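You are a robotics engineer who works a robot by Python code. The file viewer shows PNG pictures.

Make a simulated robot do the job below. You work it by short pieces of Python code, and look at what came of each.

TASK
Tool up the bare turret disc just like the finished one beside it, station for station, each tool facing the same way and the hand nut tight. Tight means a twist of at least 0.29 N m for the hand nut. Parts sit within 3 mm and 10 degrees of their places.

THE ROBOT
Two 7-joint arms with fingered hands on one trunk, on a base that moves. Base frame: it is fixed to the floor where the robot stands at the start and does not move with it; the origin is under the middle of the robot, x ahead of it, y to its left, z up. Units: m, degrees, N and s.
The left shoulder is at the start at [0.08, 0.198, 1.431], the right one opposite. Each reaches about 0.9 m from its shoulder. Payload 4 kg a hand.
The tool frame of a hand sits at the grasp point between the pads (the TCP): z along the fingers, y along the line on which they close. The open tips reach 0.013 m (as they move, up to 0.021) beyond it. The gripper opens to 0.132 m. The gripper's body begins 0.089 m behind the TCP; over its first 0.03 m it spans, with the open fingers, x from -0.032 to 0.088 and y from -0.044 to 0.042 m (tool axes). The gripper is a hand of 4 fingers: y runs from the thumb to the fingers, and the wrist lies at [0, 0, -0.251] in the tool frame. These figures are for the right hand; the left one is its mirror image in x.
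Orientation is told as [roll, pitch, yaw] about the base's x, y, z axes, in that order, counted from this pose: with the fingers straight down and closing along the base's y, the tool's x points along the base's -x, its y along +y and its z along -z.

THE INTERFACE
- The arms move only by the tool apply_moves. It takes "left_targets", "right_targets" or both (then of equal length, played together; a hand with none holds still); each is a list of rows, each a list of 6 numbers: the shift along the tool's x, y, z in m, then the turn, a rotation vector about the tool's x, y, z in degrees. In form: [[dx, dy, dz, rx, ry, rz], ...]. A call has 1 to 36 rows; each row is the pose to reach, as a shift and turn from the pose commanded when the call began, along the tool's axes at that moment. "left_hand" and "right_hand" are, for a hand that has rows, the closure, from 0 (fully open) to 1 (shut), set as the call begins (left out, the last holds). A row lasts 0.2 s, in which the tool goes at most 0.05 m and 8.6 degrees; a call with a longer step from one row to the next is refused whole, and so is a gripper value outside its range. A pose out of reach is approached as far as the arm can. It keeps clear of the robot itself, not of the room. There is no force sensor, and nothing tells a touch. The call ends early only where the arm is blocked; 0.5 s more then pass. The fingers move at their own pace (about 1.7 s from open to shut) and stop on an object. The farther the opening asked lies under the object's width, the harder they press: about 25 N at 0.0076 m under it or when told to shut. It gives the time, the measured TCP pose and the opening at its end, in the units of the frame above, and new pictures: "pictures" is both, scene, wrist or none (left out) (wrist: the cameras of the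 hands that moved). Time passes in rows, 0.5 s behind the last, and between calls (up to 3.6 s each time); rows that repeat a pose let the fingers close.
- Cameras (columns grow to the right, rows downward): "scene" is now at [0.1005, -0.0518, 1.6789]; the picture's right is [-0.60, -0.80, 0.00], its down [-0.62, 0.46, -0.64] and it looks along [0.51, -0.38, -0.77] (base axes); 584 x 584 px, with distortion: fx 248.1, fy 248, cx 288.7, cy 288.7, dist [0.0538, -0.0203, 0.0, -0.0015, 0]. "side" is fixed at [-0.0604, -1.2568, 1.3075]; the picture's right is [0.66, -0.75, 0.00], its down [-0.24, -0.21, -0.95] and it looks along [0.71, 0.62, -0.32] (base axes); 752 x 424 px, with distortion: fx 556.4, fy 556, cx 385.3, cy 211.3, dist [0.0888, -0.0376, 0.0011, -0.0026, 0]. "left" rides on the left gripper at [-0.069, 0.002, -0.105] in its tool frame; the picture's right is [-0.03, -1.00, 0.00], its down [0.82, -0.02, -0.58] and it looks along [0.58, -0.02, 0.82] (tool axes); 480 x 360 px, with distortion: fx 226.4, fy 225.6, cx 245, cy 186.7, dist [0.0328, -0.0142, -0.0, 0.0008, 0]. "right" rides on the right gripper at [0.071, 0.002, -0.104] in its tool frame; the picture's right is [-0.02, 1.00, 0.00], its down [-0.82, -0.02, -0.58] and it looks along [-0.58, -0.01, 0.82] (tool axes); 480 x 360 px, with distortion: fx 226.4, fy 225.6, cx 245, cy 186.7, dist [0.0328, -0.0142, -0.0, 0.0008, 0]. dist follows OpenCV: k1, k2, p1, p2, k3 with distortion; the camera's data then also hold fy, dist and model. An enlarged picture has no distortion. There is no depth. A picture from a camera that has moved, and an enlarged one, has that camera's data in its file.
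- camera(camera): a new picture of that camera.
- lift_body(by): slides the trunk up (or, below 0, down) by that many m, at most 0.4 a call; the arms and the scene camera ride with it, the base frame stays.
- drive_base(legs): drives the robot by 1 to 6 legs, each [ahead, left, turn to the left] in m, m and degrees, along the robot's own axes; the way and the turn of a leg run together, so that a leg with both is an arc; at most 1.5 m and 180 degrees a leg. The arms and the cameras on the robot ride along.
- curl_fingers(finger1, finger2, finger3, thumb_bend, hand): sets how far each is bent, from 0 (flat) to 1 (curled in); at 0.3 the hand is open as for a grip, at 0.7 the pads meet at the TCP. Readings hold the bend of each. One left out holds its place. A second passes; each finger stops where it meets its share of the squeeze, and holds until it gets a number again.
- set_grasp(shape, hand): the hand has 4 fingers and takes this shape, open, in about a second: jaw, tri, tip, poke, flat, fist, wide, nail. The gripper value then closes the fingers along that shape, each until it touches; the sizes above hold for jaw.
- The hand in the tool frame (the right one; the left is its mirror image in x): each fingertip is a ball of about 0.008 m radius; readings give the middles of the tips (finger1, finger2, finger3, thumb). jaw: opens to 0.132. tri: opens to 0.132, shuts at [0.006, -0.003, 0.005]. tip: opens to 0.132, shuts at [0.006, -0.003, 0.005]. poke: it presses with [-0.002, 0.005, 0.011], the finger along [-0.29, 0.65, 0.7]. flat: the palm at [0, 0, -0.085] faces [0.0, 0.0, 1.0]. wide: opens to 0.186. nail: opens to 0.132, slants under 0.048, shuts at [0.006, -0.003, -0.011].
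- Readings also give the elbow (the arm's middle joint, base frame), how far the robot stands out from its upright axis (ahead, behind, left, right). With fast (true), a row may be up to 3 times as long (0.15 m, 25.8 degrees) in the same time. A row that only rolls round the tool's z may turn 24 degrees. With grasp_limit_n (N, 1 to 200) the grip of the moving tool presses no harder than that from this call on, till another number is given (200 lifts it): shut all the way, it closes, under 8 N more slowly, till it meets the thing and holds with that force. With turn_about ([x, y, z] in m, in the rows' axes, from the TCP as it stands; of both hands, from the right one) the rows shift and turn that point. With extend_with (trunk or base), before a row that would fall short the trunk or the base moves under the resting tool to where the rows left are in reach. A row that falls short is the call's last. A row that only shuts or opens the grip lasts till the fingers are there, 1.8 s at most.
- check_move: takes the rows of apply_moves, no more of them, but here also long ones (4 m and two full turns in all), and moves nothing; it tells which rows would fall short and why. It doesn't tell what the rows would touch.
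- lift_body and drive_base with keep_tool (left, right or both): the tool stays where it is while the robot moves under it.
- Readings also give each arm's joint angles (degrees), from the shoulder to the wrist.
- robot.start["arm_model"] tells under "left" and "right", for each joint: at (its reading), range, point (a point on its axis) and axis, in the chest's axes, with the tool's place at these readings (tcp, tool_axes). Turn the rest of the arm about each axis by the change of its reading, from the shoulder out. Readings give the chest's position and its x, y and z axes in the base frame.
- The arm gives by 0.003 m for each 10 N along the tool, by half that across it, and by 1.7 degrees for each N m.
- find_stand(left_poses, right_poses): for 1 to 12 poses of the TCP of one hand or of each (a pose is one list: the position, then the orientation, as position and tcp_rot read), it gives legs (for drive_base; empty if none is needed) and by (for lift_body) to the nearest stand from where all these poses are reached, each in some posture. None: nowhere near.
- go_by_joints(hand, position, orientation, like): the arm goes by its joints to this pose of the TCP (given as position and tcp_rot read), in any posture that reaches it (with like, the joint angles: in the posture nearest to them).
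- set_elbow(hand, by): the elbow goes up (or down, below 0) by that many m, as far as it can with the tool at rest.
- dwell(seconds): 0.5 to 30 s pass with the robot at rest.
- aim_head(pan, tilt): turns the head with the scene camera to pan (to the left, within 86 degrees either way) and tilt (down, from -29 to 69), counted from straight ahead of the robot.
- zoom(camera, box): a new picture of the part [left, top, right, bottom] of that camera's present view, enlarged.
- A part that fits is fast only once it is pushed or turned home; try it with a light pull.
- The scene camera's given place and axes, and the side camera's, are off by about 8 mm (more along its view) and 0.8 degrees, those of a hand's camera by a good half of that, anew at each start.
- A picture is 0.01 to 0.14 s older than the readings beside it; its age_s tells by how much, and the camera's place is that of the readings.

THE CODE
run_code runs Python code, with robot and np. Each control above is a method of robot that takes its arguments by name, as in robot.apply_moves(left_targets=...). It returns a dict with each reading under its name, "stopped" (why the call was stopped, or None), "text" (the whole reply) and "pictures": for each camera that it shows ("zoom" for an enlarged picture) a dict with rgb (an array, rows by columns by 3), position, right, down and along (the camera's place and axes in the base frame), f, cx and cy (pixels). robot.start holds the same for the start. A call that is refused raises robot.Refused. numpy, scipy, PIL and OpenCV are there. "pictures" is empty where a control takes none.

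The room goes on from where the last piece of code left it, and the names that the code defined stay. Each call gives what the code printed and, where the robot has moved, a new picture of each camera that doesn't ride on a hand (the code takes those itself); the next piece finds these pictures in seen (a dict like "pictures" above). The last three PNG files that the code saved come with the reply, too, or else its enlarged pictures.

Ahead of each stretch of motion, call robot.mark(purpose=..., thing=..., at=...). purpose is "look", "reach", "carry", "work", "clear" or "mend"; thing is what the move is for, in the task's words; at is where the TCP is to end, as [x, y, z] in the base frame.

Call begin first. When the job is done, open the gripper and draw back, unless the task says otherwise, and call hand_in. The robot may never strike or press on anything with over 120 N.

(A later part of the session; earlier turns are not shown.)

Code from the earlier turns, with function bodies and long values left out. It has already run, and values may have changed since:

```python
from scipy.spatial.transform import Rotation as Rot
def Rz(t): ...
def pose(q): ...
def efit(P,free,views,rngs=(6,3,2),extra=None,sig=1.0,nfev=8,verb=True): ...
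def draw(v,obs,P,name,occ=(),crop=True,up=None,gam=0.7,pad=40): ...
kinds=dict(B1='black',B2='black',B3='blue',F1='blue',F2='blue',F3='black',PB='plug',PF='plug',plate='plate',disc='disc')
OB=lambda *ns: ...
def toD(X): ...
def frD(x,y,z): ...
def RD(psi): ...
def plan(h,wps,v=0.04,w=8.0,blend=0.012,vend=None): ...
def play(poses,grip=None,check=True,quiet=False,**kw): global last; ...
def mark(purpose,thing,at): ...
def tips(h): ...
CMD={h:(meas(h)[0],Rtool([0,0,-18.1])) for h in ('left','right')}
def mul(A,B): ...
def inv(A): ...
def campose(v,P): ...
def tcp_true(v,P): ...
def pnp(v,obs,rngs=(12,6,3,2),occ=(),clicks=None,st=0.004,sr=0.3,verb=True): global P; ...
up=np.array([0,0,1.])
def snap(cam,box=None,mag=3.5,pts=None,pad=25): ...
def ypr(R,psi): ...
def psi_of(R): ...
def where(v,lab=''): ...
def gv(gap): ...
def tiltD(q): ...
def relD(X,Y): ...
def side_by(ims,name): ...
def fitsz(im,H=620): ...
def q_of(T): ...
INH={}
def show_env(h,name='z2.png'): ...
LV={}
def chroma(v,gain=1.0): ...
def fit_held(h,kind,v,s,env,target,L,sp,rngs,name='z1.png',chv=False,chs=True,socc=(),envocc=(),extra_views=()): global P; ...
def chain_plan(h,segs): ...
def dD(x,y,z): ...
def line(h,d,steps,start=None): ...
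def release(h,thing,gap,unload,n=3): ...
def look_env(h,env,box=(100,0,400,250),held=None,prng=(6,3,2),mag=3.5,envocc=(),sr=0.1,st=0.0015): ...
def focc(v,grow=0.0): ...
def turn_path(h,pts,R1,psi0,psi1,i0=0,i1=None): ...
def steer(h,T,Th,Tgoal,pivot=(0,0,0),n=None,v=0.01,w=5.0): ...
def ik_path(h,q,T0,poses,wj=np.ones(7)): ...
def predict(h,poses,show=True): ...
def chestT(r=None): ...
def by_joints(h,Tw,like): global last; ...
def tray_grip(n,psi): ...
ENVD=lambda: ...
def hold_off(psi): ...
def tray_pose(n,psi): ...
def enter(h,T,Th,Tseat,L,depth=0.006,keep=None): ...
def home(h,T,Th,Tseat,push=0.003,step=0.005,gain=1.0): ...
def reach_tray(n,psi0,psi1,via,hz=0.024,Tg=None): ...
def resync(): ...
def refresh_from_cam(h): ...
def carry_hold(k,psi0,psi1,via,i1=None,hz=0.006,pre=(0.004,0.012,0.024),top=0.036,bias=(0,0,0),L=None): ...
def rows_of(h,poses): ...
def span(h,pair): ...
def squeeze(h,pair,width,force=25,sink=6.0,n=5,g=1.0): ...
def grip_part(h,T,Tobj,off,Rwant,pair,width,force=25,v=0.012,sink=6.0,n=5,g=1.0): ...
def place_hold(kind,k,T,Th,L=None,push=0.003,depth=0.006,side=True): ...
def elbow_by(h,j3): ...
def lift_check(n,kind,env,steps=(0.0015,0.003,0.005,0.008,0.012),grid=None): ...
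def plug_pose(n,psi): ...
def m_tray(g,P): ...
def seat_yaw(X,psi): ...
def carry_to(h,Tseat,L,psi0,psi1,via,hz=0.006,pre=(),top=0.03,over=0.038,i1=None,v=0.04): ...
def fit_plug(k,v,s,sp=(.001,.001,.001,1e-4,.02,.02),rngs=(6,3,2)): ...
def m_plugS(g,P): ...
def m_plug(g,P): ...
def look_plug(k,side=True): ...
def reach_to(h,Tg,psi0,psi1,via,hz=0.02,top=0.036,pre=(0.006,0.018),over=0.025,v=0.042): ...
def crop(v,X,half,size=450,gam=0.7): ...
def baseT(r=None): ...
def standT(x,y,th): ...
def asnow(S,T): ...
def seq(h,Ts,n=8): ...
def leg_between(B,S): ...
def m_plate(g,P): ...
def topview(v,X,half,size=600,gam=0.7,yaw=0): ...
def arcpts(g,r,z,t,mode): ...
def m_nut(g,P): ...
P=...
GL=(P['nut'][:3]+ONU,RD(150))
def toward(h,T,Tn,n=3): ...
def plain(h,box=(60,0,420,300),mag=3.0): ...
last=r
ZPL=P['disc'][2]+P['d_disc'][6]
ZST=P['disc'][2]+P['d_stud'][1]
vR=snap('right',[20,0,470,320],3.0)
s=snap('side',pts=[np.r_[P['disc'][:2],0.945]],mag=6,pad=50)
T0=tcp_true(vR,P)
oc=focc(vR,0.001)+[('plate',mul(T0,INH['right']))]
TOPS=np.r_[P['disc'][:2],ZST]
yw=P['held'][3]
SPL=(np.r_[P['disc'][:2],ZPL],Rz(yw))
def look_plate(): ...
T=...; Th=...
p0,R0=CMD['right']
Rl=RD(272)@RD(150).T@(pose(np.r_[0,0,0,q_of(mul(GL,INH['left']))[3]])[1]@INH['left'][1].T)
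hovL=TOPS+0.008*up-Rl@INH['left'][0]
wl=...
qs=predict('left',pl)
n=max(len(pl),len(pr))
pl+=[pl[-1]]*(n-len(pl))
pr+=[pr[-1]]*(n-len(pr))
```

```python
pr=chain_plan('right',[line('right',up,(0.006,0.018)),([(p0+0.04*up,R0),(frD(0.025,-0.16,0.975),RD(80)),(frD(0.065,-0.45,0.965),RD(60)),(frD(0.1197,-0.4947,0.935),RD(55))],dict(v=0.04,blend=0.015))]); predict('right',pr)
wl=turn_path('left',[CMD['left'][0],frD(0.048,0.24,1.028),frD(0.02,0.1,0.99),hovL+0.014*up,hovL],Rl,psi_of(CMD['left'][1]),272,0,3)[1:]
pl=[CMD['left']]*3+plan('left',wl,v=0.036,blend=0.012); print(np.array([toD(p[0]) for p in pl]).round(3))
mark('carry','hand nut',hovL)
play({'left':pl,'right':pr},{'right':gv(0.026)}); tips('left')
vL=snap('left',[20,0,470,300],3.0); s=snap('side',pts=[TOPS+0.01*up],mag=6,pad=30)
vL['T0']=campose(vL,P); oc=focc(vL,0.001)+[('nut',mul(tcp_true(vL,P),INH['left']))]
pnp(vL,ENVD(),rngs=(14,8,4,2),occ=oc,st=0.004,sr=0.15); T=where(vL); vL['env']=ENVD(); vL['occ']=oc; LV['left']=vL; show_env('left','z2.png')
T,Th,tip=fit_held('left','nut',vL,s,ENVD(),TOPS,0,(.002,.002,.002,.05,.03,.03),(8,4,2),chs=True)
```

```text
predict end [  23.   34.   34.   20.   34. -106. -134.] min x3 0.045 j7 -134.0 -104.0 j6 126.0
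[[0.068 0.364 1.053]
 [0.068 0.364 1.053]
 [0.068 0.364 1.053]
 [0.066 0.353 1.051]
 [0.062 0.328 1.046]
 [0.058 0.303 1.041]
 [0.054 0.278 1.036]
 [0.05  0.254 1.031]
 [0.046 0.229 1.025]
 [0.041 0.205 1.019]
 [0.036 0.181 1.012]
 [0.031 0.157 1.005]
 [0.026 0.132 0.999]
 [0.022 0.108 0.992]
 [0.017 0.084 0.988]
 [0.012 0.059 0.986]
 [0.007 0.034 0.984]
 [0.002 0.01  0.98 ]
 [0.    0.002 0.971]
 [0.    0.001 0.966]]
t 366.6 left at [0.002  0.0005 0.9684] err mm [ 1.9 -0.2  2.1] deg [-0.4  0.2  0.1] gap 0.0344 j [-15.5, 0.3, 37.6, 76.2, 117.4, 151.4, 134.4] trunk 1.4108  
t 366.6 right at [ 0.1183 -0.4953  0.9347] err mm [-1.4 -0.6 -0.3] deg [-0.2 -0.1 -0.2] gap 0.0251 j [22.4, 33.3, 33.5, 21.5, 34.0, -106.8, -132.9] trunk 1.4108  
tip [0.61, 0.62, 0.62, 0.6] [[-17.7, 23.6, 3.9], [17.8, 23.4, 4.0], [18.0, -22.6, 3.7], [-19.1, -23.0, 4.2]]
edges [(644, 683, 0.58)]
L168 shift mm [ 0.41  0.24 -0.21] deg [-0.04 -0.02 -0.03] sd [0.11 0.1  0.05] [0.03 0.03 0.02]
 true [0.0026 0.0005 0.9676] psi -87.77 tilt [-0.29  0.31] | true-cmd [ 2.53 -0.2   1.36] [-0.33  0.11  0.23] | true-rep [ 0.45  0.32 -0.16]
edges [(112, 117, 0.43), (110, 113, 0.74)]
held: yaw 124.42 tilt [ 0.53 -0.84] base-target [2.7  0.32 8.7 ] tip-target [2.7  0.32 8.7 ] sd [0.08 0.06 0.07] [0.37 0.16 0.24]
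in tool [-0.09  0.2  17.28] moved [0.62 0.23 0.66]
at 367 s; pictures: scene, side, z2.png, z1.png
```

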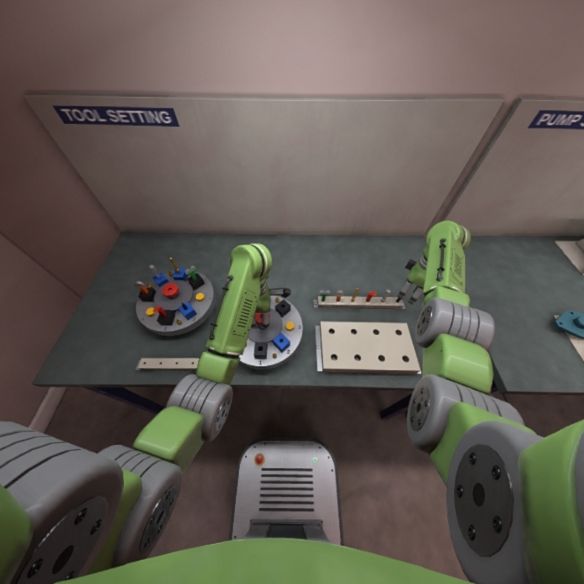

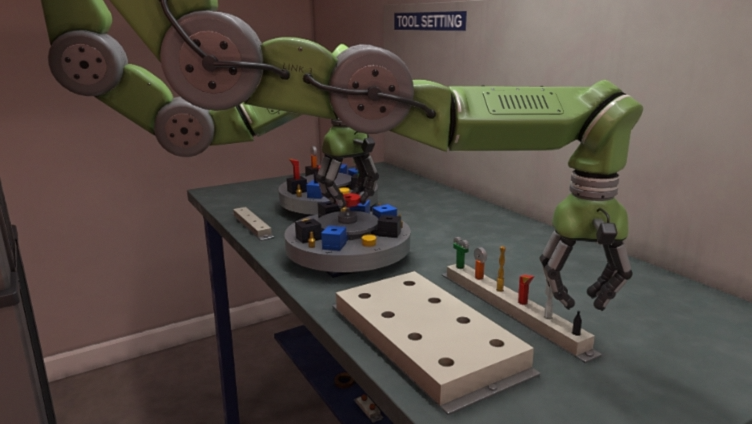

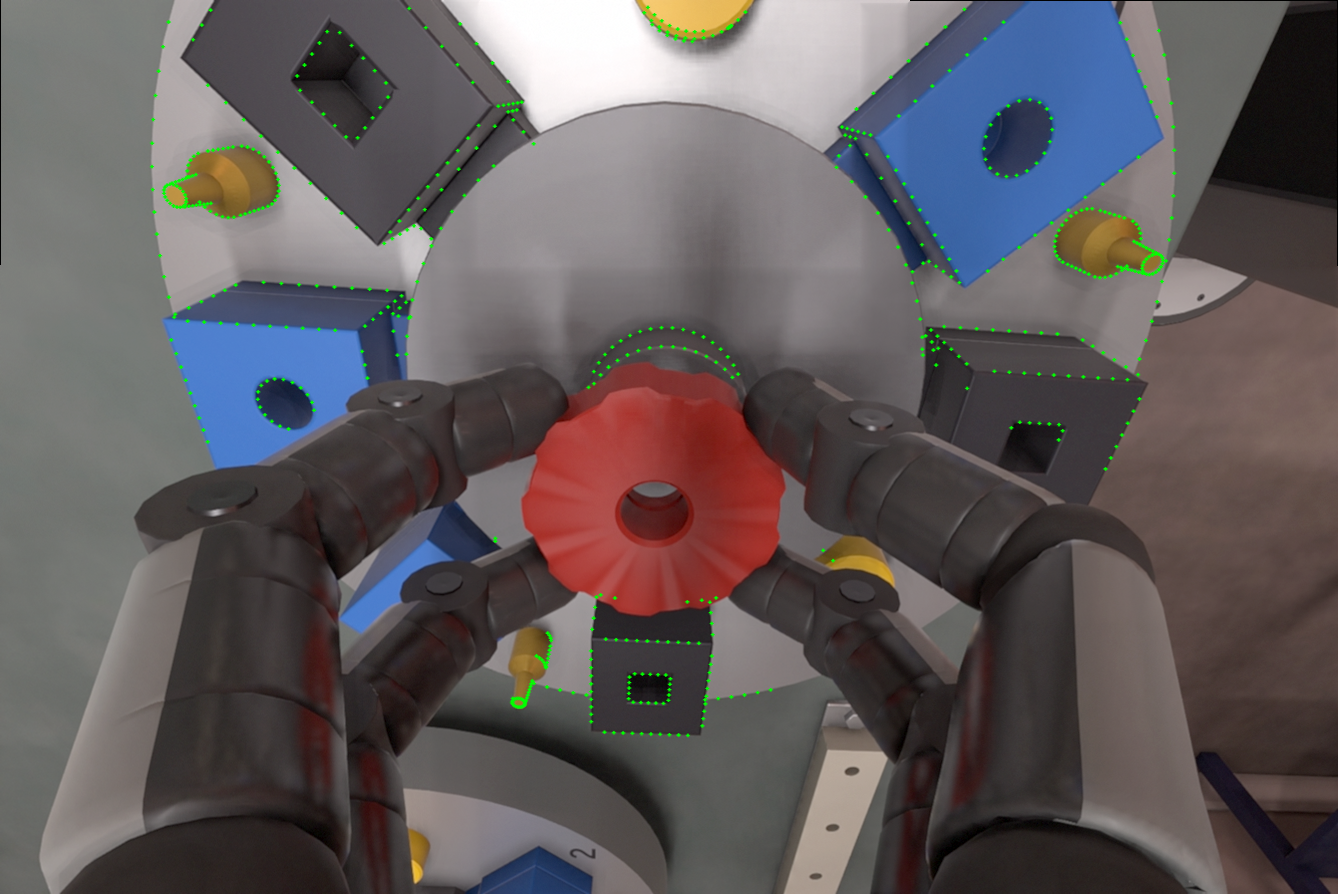

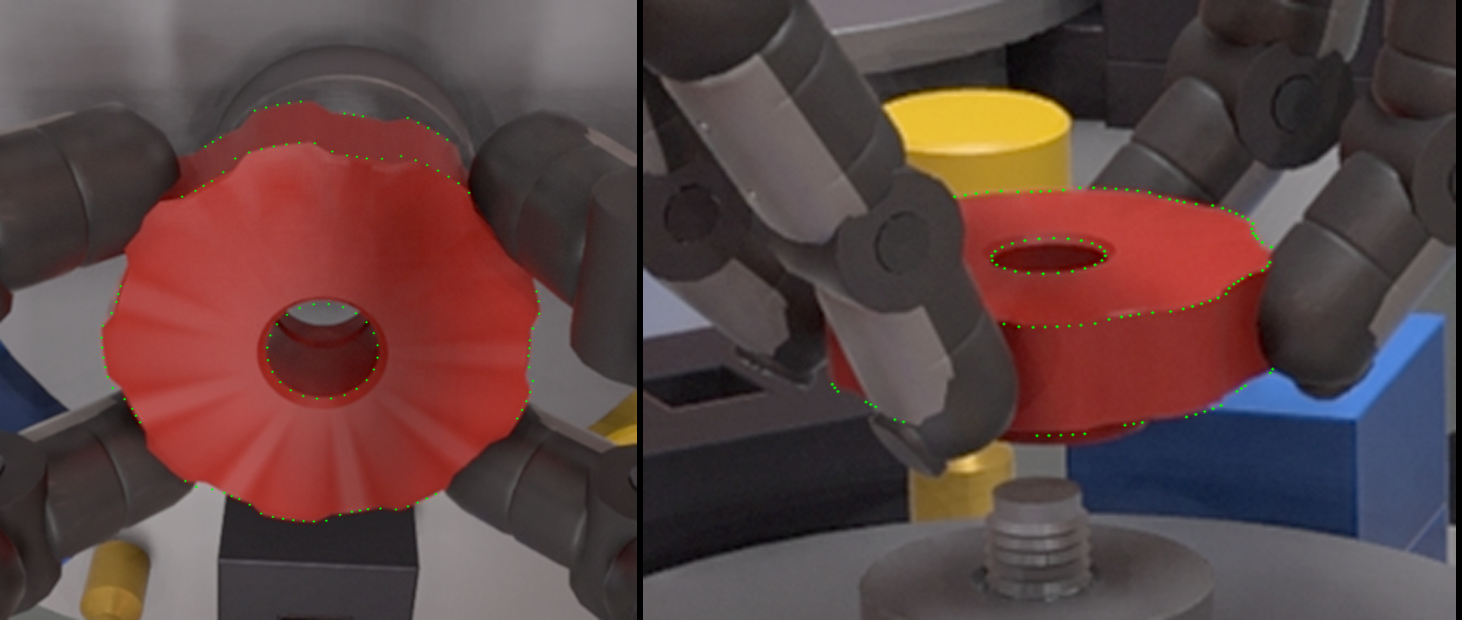

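```python
def look_nut(side=True,box=(20,0,470,300),rngs=(8,4,2),sp=(.002,.002,.002,.08,.03,.03),show=True):
    v,T=look_env('left',ENVD(),box,held='nut',mag=3.0,sr=0.15,st=0.002)
    s=snap('side',pts=[TOPS+0.003*up],mag=6,pad=28) if side else None; LV['side']=s
    r=fit_held('left','nut',v,s,ENVD(),TOPS,0,sp,rngs,chs=True)
    print('nut bottom above boss %.2f mm'%((P['held'][2]-0.9313)*1e3)); return r
yw=P['held'][3]+np.radians(25)
ps=steer('left',T,Th,(TOPS+0.002*up,Rz(yw)),n=4)
ps+=line('left',-up,(0.0015,0.003,0.0045,0.006,0.007),start=ps[-1])
print(robot.check_move(left_targets=rows_of('left',ps))['text'][:100])
play({'left':ps}); tips('left')
T,Th,tip=look_nut()
```

```text
every row is in reach
left fingertips at the last pose, as now bent (base frame): [[0.728, -0.502, 0
t 369.1 left at [-0.0003  0.0004  0.9556] err mm [ 2.2 -0.1  3. ] deg [-0.2 -0.1  0.2] gap 0.0346 j [-15.1, 3.2, 29.4, 81.4, 117.9, 151.6, 159.1] trunk 1.41  
tip [0.61, 0.62, 0.62, 0.6] [[-17.7, 23.6, 3.9], [17.8, 23.4, 4.0], [18.0, -22.6, 3.7], [-18.0, -24.1, 3.8]]
edges [(563, 602, 0.44)]
L170 shift [ 0.02 -0.11 -0.03] deg [-0.04  0.01 -0.07] sd [0.1  0.08 0.04]
 true [-0.0002  0.0004  0.9557] psi -62.77 tilt [-0.91  0.64] | true-cmd [ 2.37 -0.13  3.09] [-0.03 -0.09  0.24] | true-rep [1.19 0.27 0.06]
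edges [(113, 117, 0.36), (90, 94, 0.55)]
held: yaw 149.51 tilt [0.06 0.2 ] base-target [-0.12  0.15 -3.51] tip-target [-0.12  0.15 -3.51] sd [0.06 0.06 0.06] [0.38 0.15 0.18]
in tool [-0.11  0.22 17.52] moved [-0.02  0.02  0.23]
nut bottom above boss 6.86 mm
at 369 s; pictures: scene, side, z1.png
```

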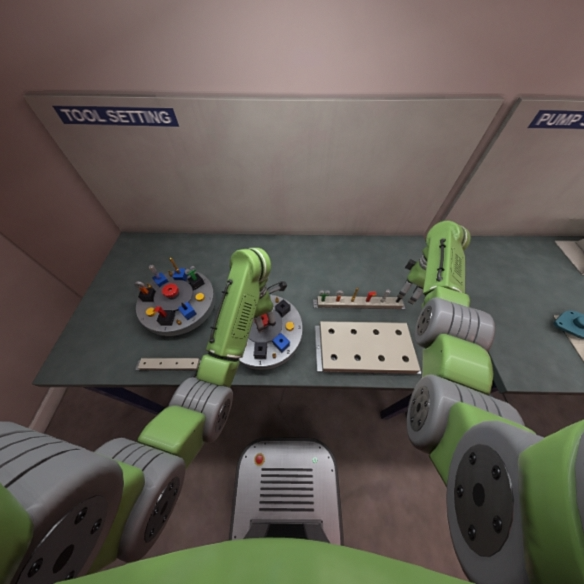

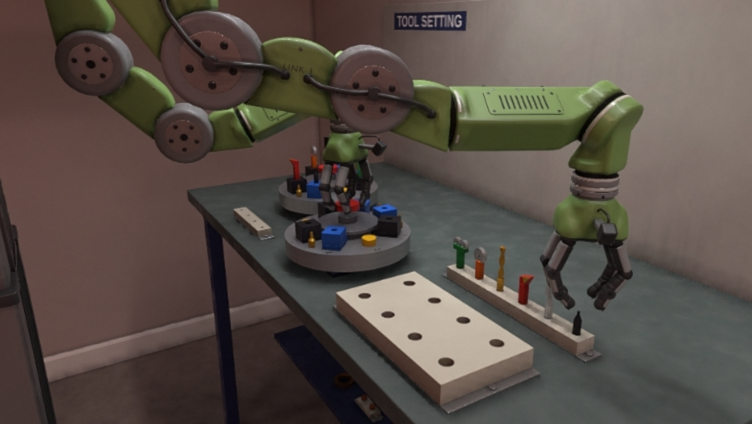

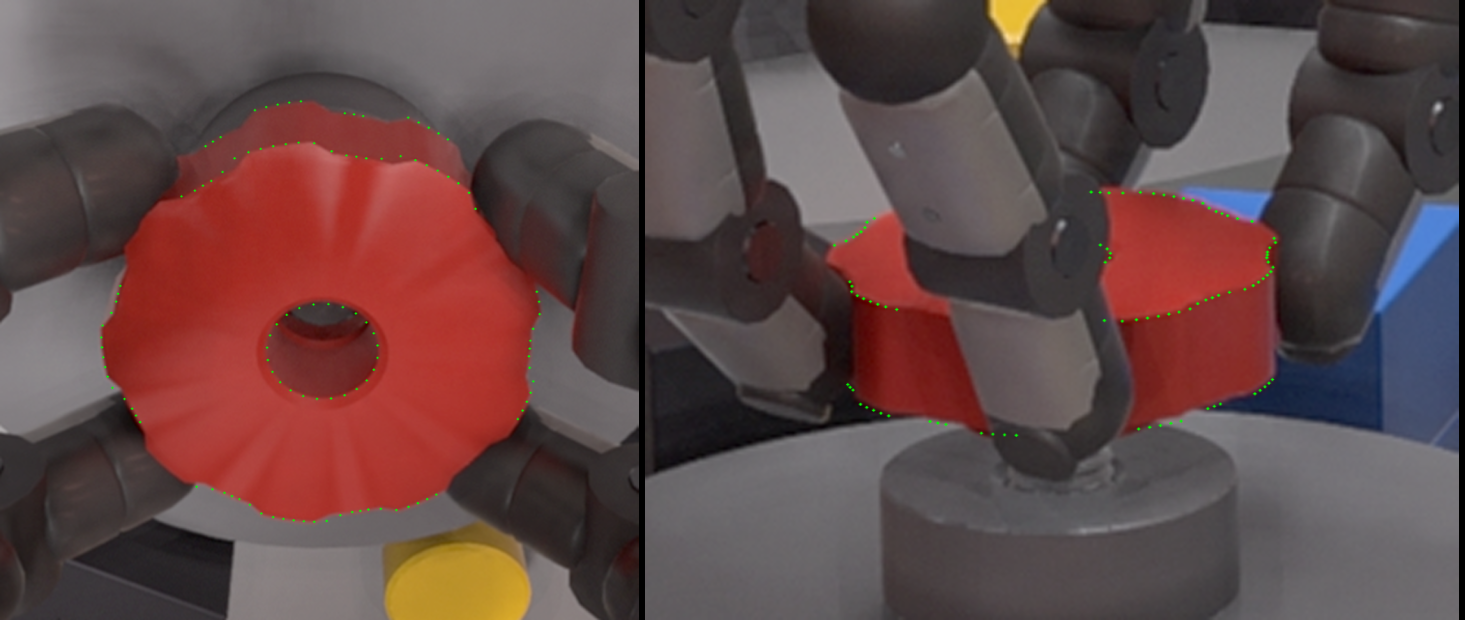

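```python
def roll_rows(h,ang,feed,step=18.0,level=None,d=(0,0,0)):
    """turn about the vertical by ang (deg, + counter-clockwise from above), sinking by feed"""
    p,R=CMD[h]; n=int(np.ceil(abs(ang)/step))+2; w=np.ones(n); w[0]=0.42; w[-1]=0.3; w[-2]=0.75
    if n<=3: w=np.ones(n-1); n-=1
    f=np.cumsum(w)/w.sum(); out=[]
    for i,t in enumerate(f):
        Rl=R if level is None else level
        out.append((p-feed*t*up+np.array(d)*min(1,2*t),Rz(np.radians(ang*t))@Rl))
    return out
psn=psi_of(T[1]); Rv=RD(psn)@T[1].T@CMD['left'][1]
mark('work','hand nut',TOPS+0.007*up)
ps=roll_rows('left',-320,0.002,step=18,level=Rv)
print(len(ps)); print(robot.check_move(left_targets=rows_of('left',ps))['text'][:200])
Z0=P['held'][2]
try:
    play({'left':ps}); tips('left')
    T,Th,tip=look_nut(); print('ran down mm',(Z0-P['held'][2])*1e3)
except robot.Refused as e: print('refused',e)
```

```text
20
left hand would fall short: row 17, 18, 19, 20 (row 17: joint 6, 7 at its end (1 is at the shoulder); short by 0.002 m and 51.0 degrees; another posture of the arm reaches the last pose; with extend_w
left hand would fall short: row 17, 18, 19, 20 (row 17: joint 6, 7 at its end (1 is at the shoulder); short by 0.002 m and 51.0 degrees; another posture of the arm reaches the last pose; with extend_with the robot looks for a place from which the rows are in reach)
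left fingertips at the last pose, as now bent (base frame): [[0.73, -0.482, 0.952], [0.702, -0.459, 0.952], [0.673, -0.493, 0.952], [0.699, -0.518, 0.952]]
Traceback (most recent call last):
  File "code147", line 16, in <module>
    play({'left':ps}); tips('left')
    ~~~~^^^^^^^^^^^^^
RuntimeError: short
at 369 s; pictures: scene, side
```

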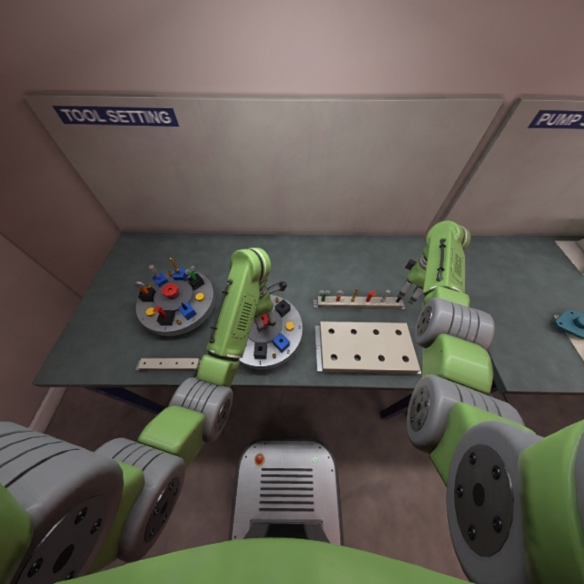

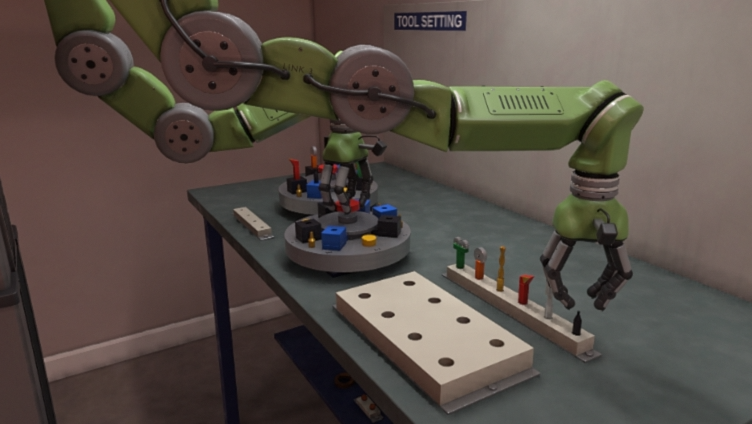

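```python
print({k:v for k,v in last.items() if 'allow' in k})
for A in (240,260,280,300,320):
    n=int(A/20); rows=[[0,0,0,0,0,A*(i+1)/n] for i in range(n)]
    print(A,'pure',robot.check_move(left_targets=rows)['text'].split('\n')[0][:140])
    print(A,'feed',robot.check_move(left_targets=rows_of('left',roll_rows('left',-A,0.002,level=Rv)))['text'].split('\n')[0][:140])
print(ik_path('left',last['left_joint angles'],CMD['left'],roll_rows('left',-260,0.002,level=Rv)).round(0)[::2])
```

```text
{"left joints allow a turn about the tool's z of": [350.0, -20.0]}
240 pure every row is in reach
240 feed every row is in reach
260 pure every row is in reach
260 feed every row is in reach
280 pure every row is in reach
280 feed left hand would fall short: row 17, 18 (row 17: joint 6, 7 at its end (1 is at the shoulder); short by 0.002 m and 61.0 degrees; another pos
300 pure every row is in reach
300 feed left hand would fall short: row 17, 18, 19 (row 17: joint 6, 7 at its end (1 is at the shoulder); short by 0.002 m and 53.0 degrees; another
320 pure every row is in reach
320 feed left hand would fall short: row 17, 18, 19, 20 (row 17: joint 6, 7 at its end (1 is at the shoulder); short by 0.002 m and 51.0 degrees; ano
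[[-16.   2.  31.  81. 118. 150. 153.]
 [-16.  -0.  36.  77. 120. 147. 122.]
 [-16.  -3.  42.  72. 123. 144.  91.]
 [-16.  -6.  48.  68. 125. 141.  60.]
 [-16.  -8.  53.  63. 128. 138.  29.]
 [-16. -10.  58.  59. 130. 135.  -3.]
 [-16. -12.  63.  54. 132. 131. -34.]
 [-16. -14.  68.  49. 134. 128. -66.]
 [-16. -15.  70.  47. 135. 127. -83.]]
at 369 s; pictures: scene, side
```

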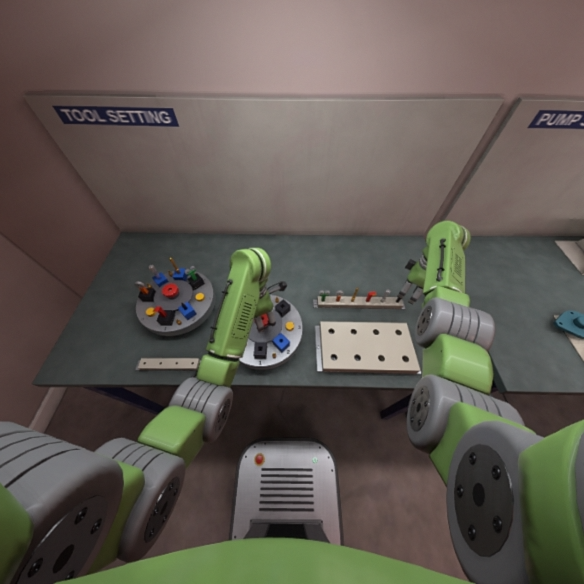

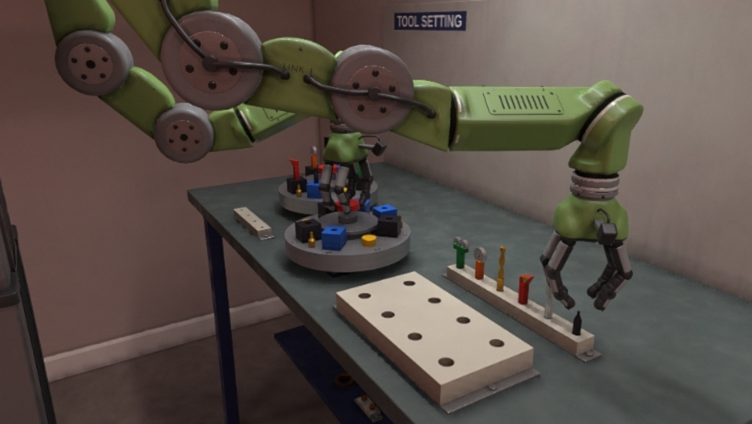

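```python
def rows_of(h,poses):
    p0,R0=CMD[h]; out=[]; prev=np.zeros(3)
    for p,R in poses:
        rv=Rot.from_matrix(R0.T@R).as_rotvec(degrees=True); n=np.linalg.norm(rv)
        if n>5:
            alt=rv*(n-360)/n
            if np.linalg.norm(alt-prev)<np.linalg.norm(rv-prev): rv=alt
        prev=rv; out.append([*map(float,R0.T@(p-p0)),*map(float,rv)])
    return out
ps=roll_rows('left',-320,0.002,step=18,level=Rv); print(np.array(rows_of('left',ps)).round(4)[[0,1,9,-2,-1]])
try:
    play({'left':ps}); tips('left')
    T,Th,tip=look_nut(); print('ran down mm',(Z0-P['held'][2])*1e3)
except robot.Refused as e: print('refused',e)
```

```text
[[  0.       0.       0.      -0.9594   0.5931   7.279 ]
 [  0.       0.       0.0002  -0.8875   0.7555  24.6038]
 [  0.       0.       0.001    0.3399   1.7094 163.2012]
 [  0.       0.       0.002    7.5551  -0.363  314.7029]
 [  0.       0.       0.002    8.628   -0.8722 319.872 ]]
t 373.8 left at [-0.0012  0.0008  0.9559] err mm [1.4 0.2 5.3] deg [-0.3  0.2 -0.2] gap 0.0344 j [-15.6, -15.1, 70.9, 41.6, 139.5, 120.0, -139.0] trunk 1.4332  
tip [0.61, 0.62, 0.61, 0.59] [[-17.7, 23.8, 4.4], [17.8, 23.4, 4.0], [18.6, -22.5, 4.5], [-18.0, -24.1, 3.8]]
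edges [(573, 602, 0.48)]
L172 shift [ 0.4   0.45 -0.12] deg [-0.1   0.24  0.05] sd [0.1  0.08 0.03]
 true [0.0001 0.0004 0.9536] psi -23.14 tilt [-0.5   0.23] | true-cmd [ 2.63 -0.21  2.96] [-0.46  0.14 -0.14] | true-rep [ 0.24  0.07 -0.15]
edges [(116, 121, 0.31), (59, 59, 0.9)]
held: yaw -170.17 tilt [-0.24  0.18] base-target [ 0.21 -0.   -5.  ] tip-target [ 0.21 -0.   -5.  ] sd [0.07 0.07 0.07] [0.36 0.18 0.19]
in tool [-0.25 -0.12 16.89] moved [-0.14 -0.34 -0.63]
nut bottom above boss 5.37 mm
ran down mm 1.495055499122988
at 374 s; pictures: scene, side, z1.png
```

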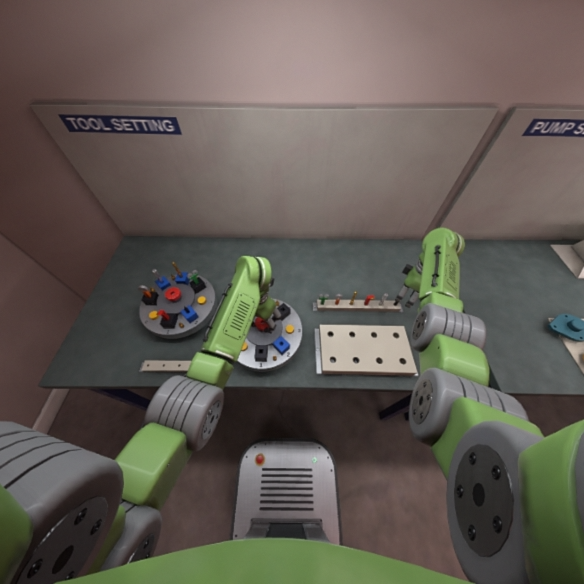

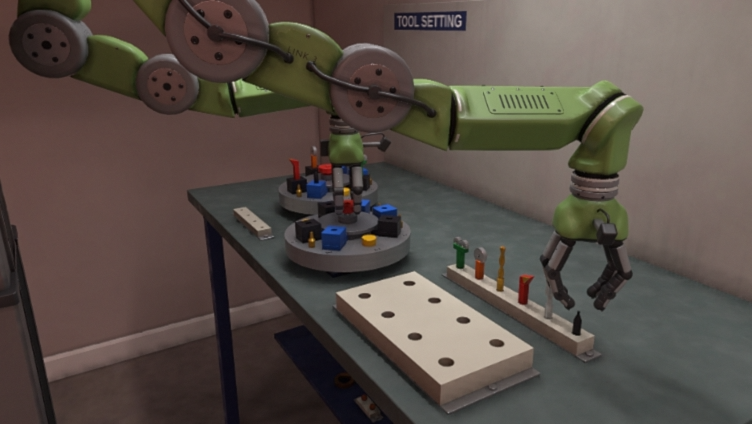

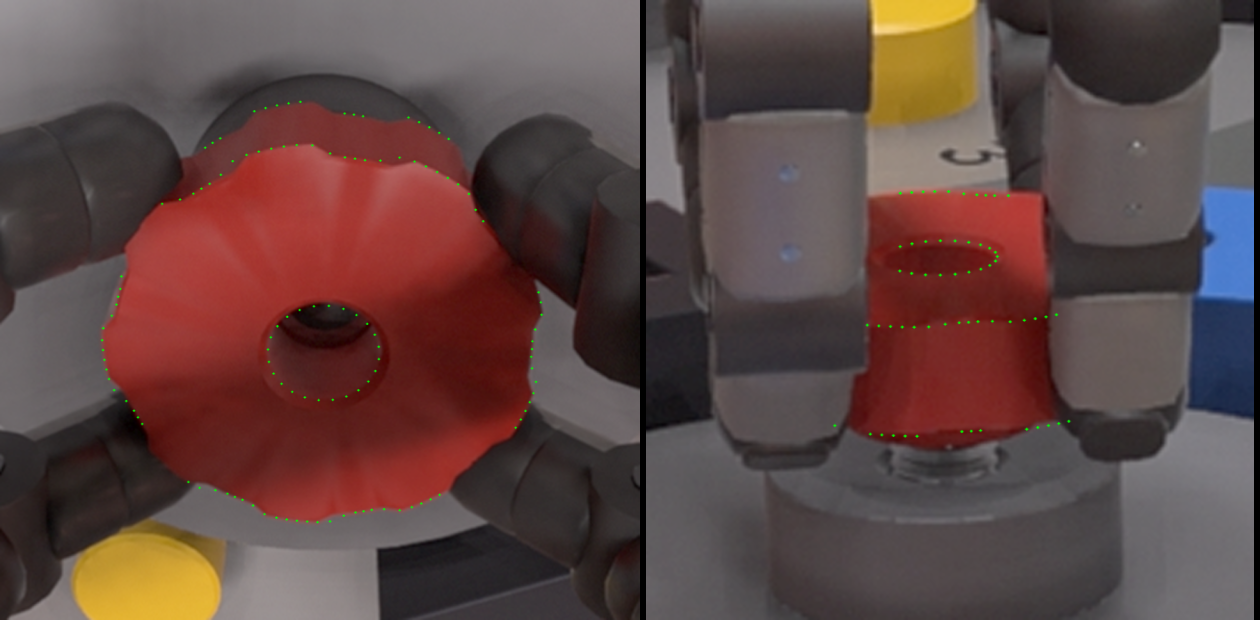

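```python
NUT=P['held'].copy(); HIST=[(0,6.86),(320,5.37)]
def wind_back(ang=320,lift=0.0008):
    p,R=CMD['left']; ps=[(p+lift*up,R)]*2; sv=CMD['left']; CMD['left']=ps[-1]; ps+=roll_rows('left',ang,0,step=22); CMD['left']=sv
    return play({'left':ps},{'left':gv(0.050)})
def look_free():
    global P
    P['nutS']=NUT.copy(); v,T=look_env('left',ENVD(),(20,0,470,300),envocc=[('nut','nutS')],mag=3.0,sr=0.15,st=0.002)
    s=snap('side',pts=[TOPS+0.003*up],mag=6,pad=28); N_=[('nut','nutS')]; oc=focc(v)+ENVD()
    P,sd,Ms=efit(P,{'nutS':(NUT.copy(),np.array([.001,.001,.002,.08,.02,.02]))},[(v,N_,oc),(chroma(s),N_,focc(v,0.001)+ENVD())],(8,4,2))
    q=P['nutS']; print('nut',relD(q[:3],np.r_[P['disc'][:2],0.9313]),'yaw %.1f'%np.degrees(q[3]-P['disc'][3]),'tilt',tiltD(q))
    side_by([fitsz(draw(v,N_,P,None,occ=oc,pad=60),560),fitsz(draw(s,N_,P,None,occ=oc,pad=70),560)],'z1.png'); return T
wind_back(); T=look_free()
```

```text
t 379.6 left at [-0.0015  0.0015  0.9539] err mm [1.  1.  2.5] deg [-0.   0.1 -0.1] gap 0.0515 j [-15.7, 4.9, 22.9, 83.1, 123.0, 144.0, 165.2] trunk 1.4335  
edges [(568, 611, 0.43)]
L174 shift [-0.05 -0.23 -0.1 ] deg [-0.09 -0.05 -0.14] sd [0.1  0.08 0.03]
 true [-0.0007  0.0013  0.9532] psi -62.93 tilt [0.01 0.21] | true-cmd [1.81 0.71 1.79] [-0.02  0.11  0.07] | true-rep [0.03 0.51 0.42]
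edges [(146, 151, 0.3), (67, 77, 0.5)]
nut [-0.14  0.1   5.35] yaw 189.6 tilt [0.1  0.17]
at 380 s; pictures: scene, side, z1.png
```

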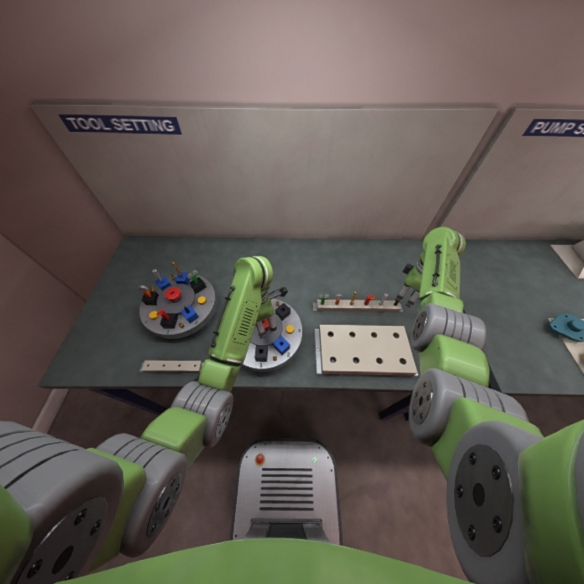

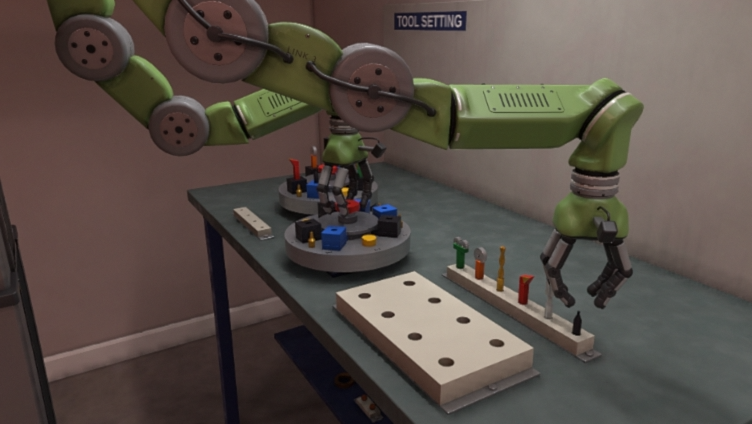

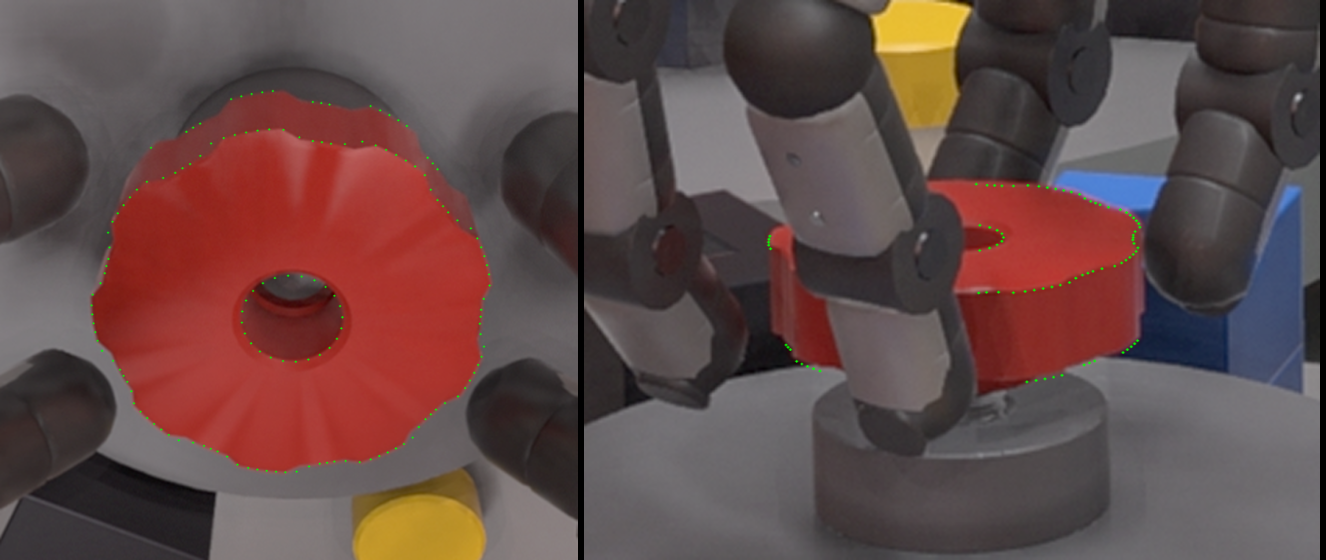

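```python
def stroke(T,ang=320,feed=0.0017,step=18,n=4,dz=0.0170):
    global NUT
    NUT=P['nutS'].copy(); p,R=CMD['left']; tg=np.r_[P['disc'][:2],NUT[2]+dz]; d=tg-T[0]; print('centre by',relD(tg,T[0]))
    G_=(p+d,R); INH['left']=mul(inv((tg,T[1])),pose(NUT))
    sv=CMD['left']; CMD['left']=G_; ps=[G_]*n+roll_rows('left',-ang,feed,step=step); CMD['left']=sv
    play({'left':ps},{'left':gv(0.0295)}); tips('left')
    r=look_nut(); print('ran down mm %.2f'%((NUT[2]-P['held'][2])*1e3),'turned %.1f'%((np.degrees(NUT[3]-P['held'][3]))%360)); NUT=P['held'].copy(); return r
T,Th,tip=stroke(T)
```

```text
centre by [ 0.73 -1.28  0.47]
t 384.8 left at [ 0.0005 -0.0002  0.9519] err mm [2.3 0.5 1.8] deg [-0.2 -0.   0.2] gap 0.0348 j [-15.8, -14.2, 68.6, 43.4, 138.8, 120.7, -138.7] trunk 1.4335  
tip [0.61, 0.61, 0.61, 0.6] [[-17.9, 22.5, 3.4], [18.5, 24.1, 3.6], [17.7, -24.2, 4.2], [-19.4, -22.6, 4.6]]
edges [(593, 612, 0.47)]
L176 shift [ 0.24  0.18 -0.11] deg [-0.09  0.11  0.17] sd [0.1  0.08 0.03]
 true [ 0.0011 -0.0001  0.9516] psi -22.70 tilt [-0.29  0.17] | true-cmd [2.88 0.62 1.42] [-0.26  0.08  0.31] | true-rep [ 0.06 -0.03 -0.26]
edges [(123, 126, 0.37), (53, 56, 0.47)]
held: yaw -129.99 tilt [-0.12  0.01] base-target [ 0.31  0.04 -6.44] tip-target [ 0.31  0.04 -6.44] sd [0.07 0.07 0.07] [0.34 0.17 0.18]
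in tool [ 0.75 -0.07 16.35] moved [ 0.62 -0.05 -0.65]
nut bottom above boss 3.93 mm
ran down mm 1.42 turned 319.6
at 385 s; pictures: scene, side, z1.png
```

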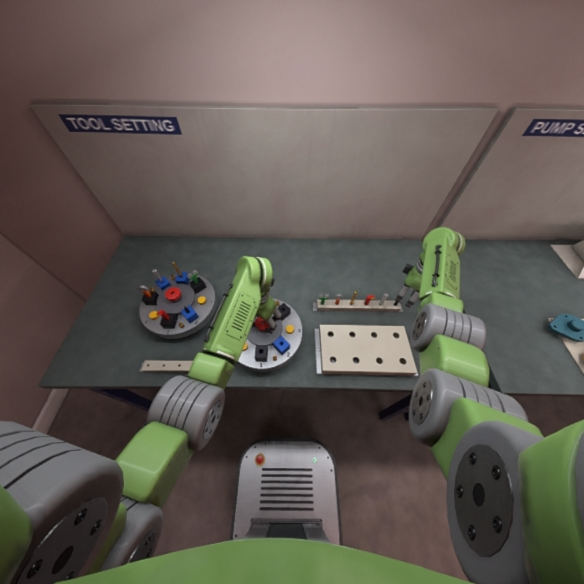

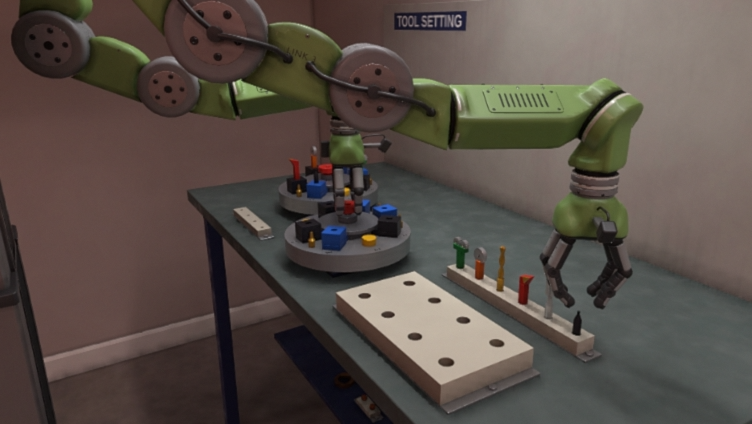

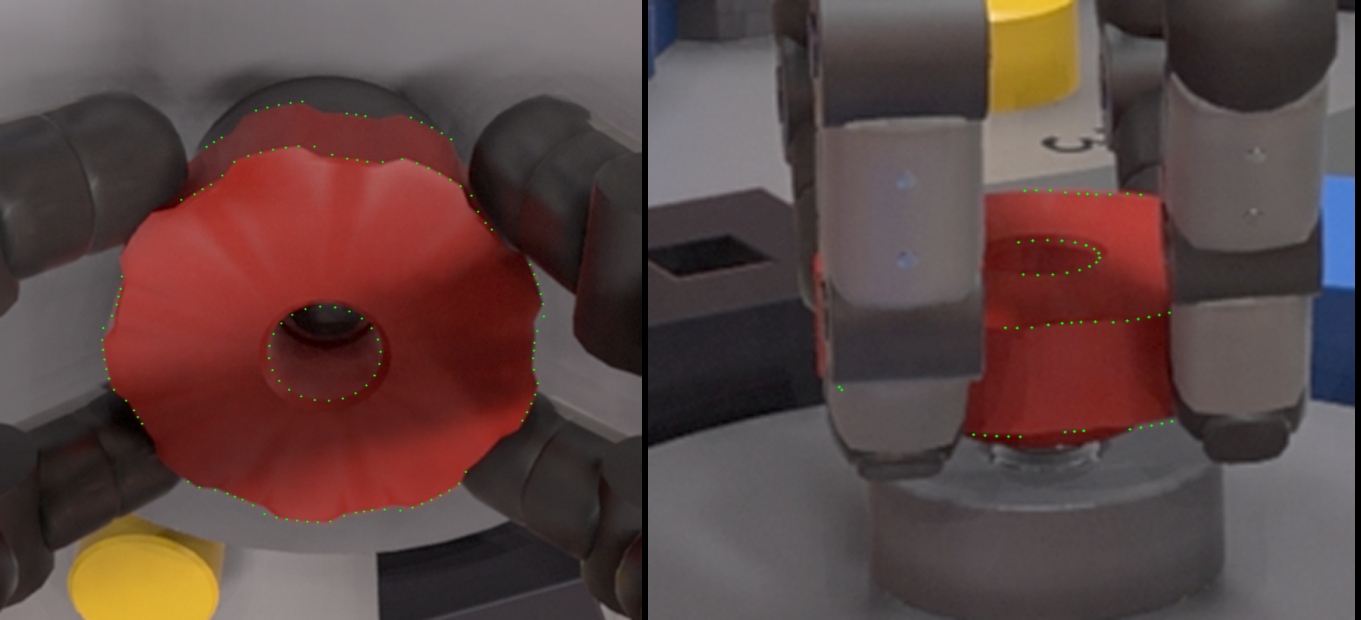

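```python
wind_back(320,0.0003); T=look_free()
T,Th,tip=stroke(T,ang=342,feed=0.0015,step=19)
if NUT[2]-0.9313>0.0020:
    wind_back(342,0.0003); T=look_free()
    T,Th,tip=stroke(T,ang=342,feed=0.0015,step=19)
```

```text
t 390.3 left at [ 0.0007 -0.0006  0.953 ] err mm [2.5 0.1 2.6] deg [-0.1  0.1  0. ] gap 0.0494 j [-15.8, 4.6, 24.0, 81.9, 123.8, 143.1, 166.2] trunk 1.4335  
edges [(600, 638, 0.46)]
L178 shift [-0.03 -0.04  0.  ] deg [-0.01 -0.01 -0.03] sd [0.1  0.08 0.03]
 true [ 0.0009 -0.0005  0.9528] psi -62.81 tilt [-0.15  0.14] | true-cmd [2.71 0.25 2.34] [-0.18  0.05  0.2 ] | true-rep [ 0.03  0.11 -1.15]
edges [(144, 152, 0.3), (73, 76, 1.02)]
nut [-0.04  0.02  3.96] yaw -129.9 tilt [ 0.02 -0.01]
centre by [-0.9   0.47 -0.54]
t 395.5 left at [ 0.     -0.0003  0.9517] err mm [ 2.7 -0.1  3.3] deg [-0.1  0.1 -0.1] gap 0.0343 j [-15.9, -14.9, 71.1, 40.4, 139.6, 119.1, -160.0] trunk 1.4335  
tip [0.61, 0.61, 0.61, 0.6] [[-18.0, 24.0, 5.0], [18.8, 24.3, 4.6], [17.9, -22.9, 3.9], [-18.6, -24.1, 5.3]]
edges [(553, 590, 0.48)]
L180 shift [0.05 0.31 0.14] deg [ 0.1   0.13 -0.07] sd [0.1  0.08 0.04]
 true [-0.     -0.0001  0.95  ] psi -44.95 tilt [-0.08  0.25] | true-cmd [2.68 0.1  1.61] [-0.08  0.15  0.05] | true-rep [0.02 0.49 0.15]
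edges [(128, 130, 0.37), (73, 73, 0.76)]
held: yaw -112.10 tilt [ 0.23 -0.25] base-target [ 0.21  0.1  -7.98] tip-target [ 0.21  0.1  -7.98] sd [0.07 0.07 0.07] [0.32 0.16 0.19]
in tool [-0.03  0.41 16.34] moved [-0.08  0.38 -0.66]
nut bottom above boss 2.39 mm
ran down mm 1.57 turned 342.2
t 400.7 left at [0.0005 0.0004 0.9522] err mm [3.3 0.6 3.5] deg [0.1 0.1 0.1] gap 0.0504 j [-15.8, 4.3, 24.3, 81.7, 123.8, 142.9, 166.5] trunk 1.4335  
edges [(572, 607, 0.46)]
L182 shift [ 0.08 -0.05 -0.03] deg [-0.04  0.04 -0.08] sd [0.1  0.08 0.03]
 true [-0.0003  0.0002  0.9516] psi -62.69 tilt [0.07 0.24] | true-cmd [2.46 0.48 2.84] [0.05 0.15 0.31] | true-rep [0.37 0.98 0.04]
edges [(139, 152, 0.27), (74, 75, 0.62)]
nut [-0.07  0.06  2.26] yaw -112.1 tilt [ 0.09 -0.04]
centre by [ 0.25 -0.23 -1.  ]
t 406.0 left at [0.0003 0.0002 0.9478] err mm [2.7 0.7 1.6] deg [ 0.1  0.1 -0.1] gap 0.0342 j [-15.9, -14.8, 70.4, 40.8, 139.6, 118.8, -159.8] trunk 1.4335  
tip [0.61, 0.61, 0.61, 0.6] [[-17.2, 23.5, 4.3], [18.2, 23.3, 4.9], [17.9, -23.8, 3.0], [-19.1, -22.7, 4.4]]
edges [(543, 585, 0.49)]
L184 shift [ 0.24  0.13 -0.03] deg [-0.04  0.13 -0.09] sd [0.1  0.08 0.04]
 true [0.0002 0.0002 0.9479] psi -44.90 tilt [0.03 0.2 ] | true-cmd [2.63 0.66 1.65] [0.03 0.1  0.11] | true-rep [0.77 1.07 1.4 ]
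edges [(119, 126, 0.41), (69, 71, 0.72)]
held: yaw -93.27 tilt [ 0.3  -0.28] base-target [ 0.23  0.12 -9.66] tip-target [ 0.23  0.12 -9.66] sd [0.07 0.07 0.07] [0.36 0.17 0.2 ]
in tool [-0.13  0.03 15.86] moved [-0.16  0.01 -1.14]
nut bottom above boss 0.71 mm
ran down mm 1.55 turned 341.2
at 406 s; pictures: scene, side, z1.png
```

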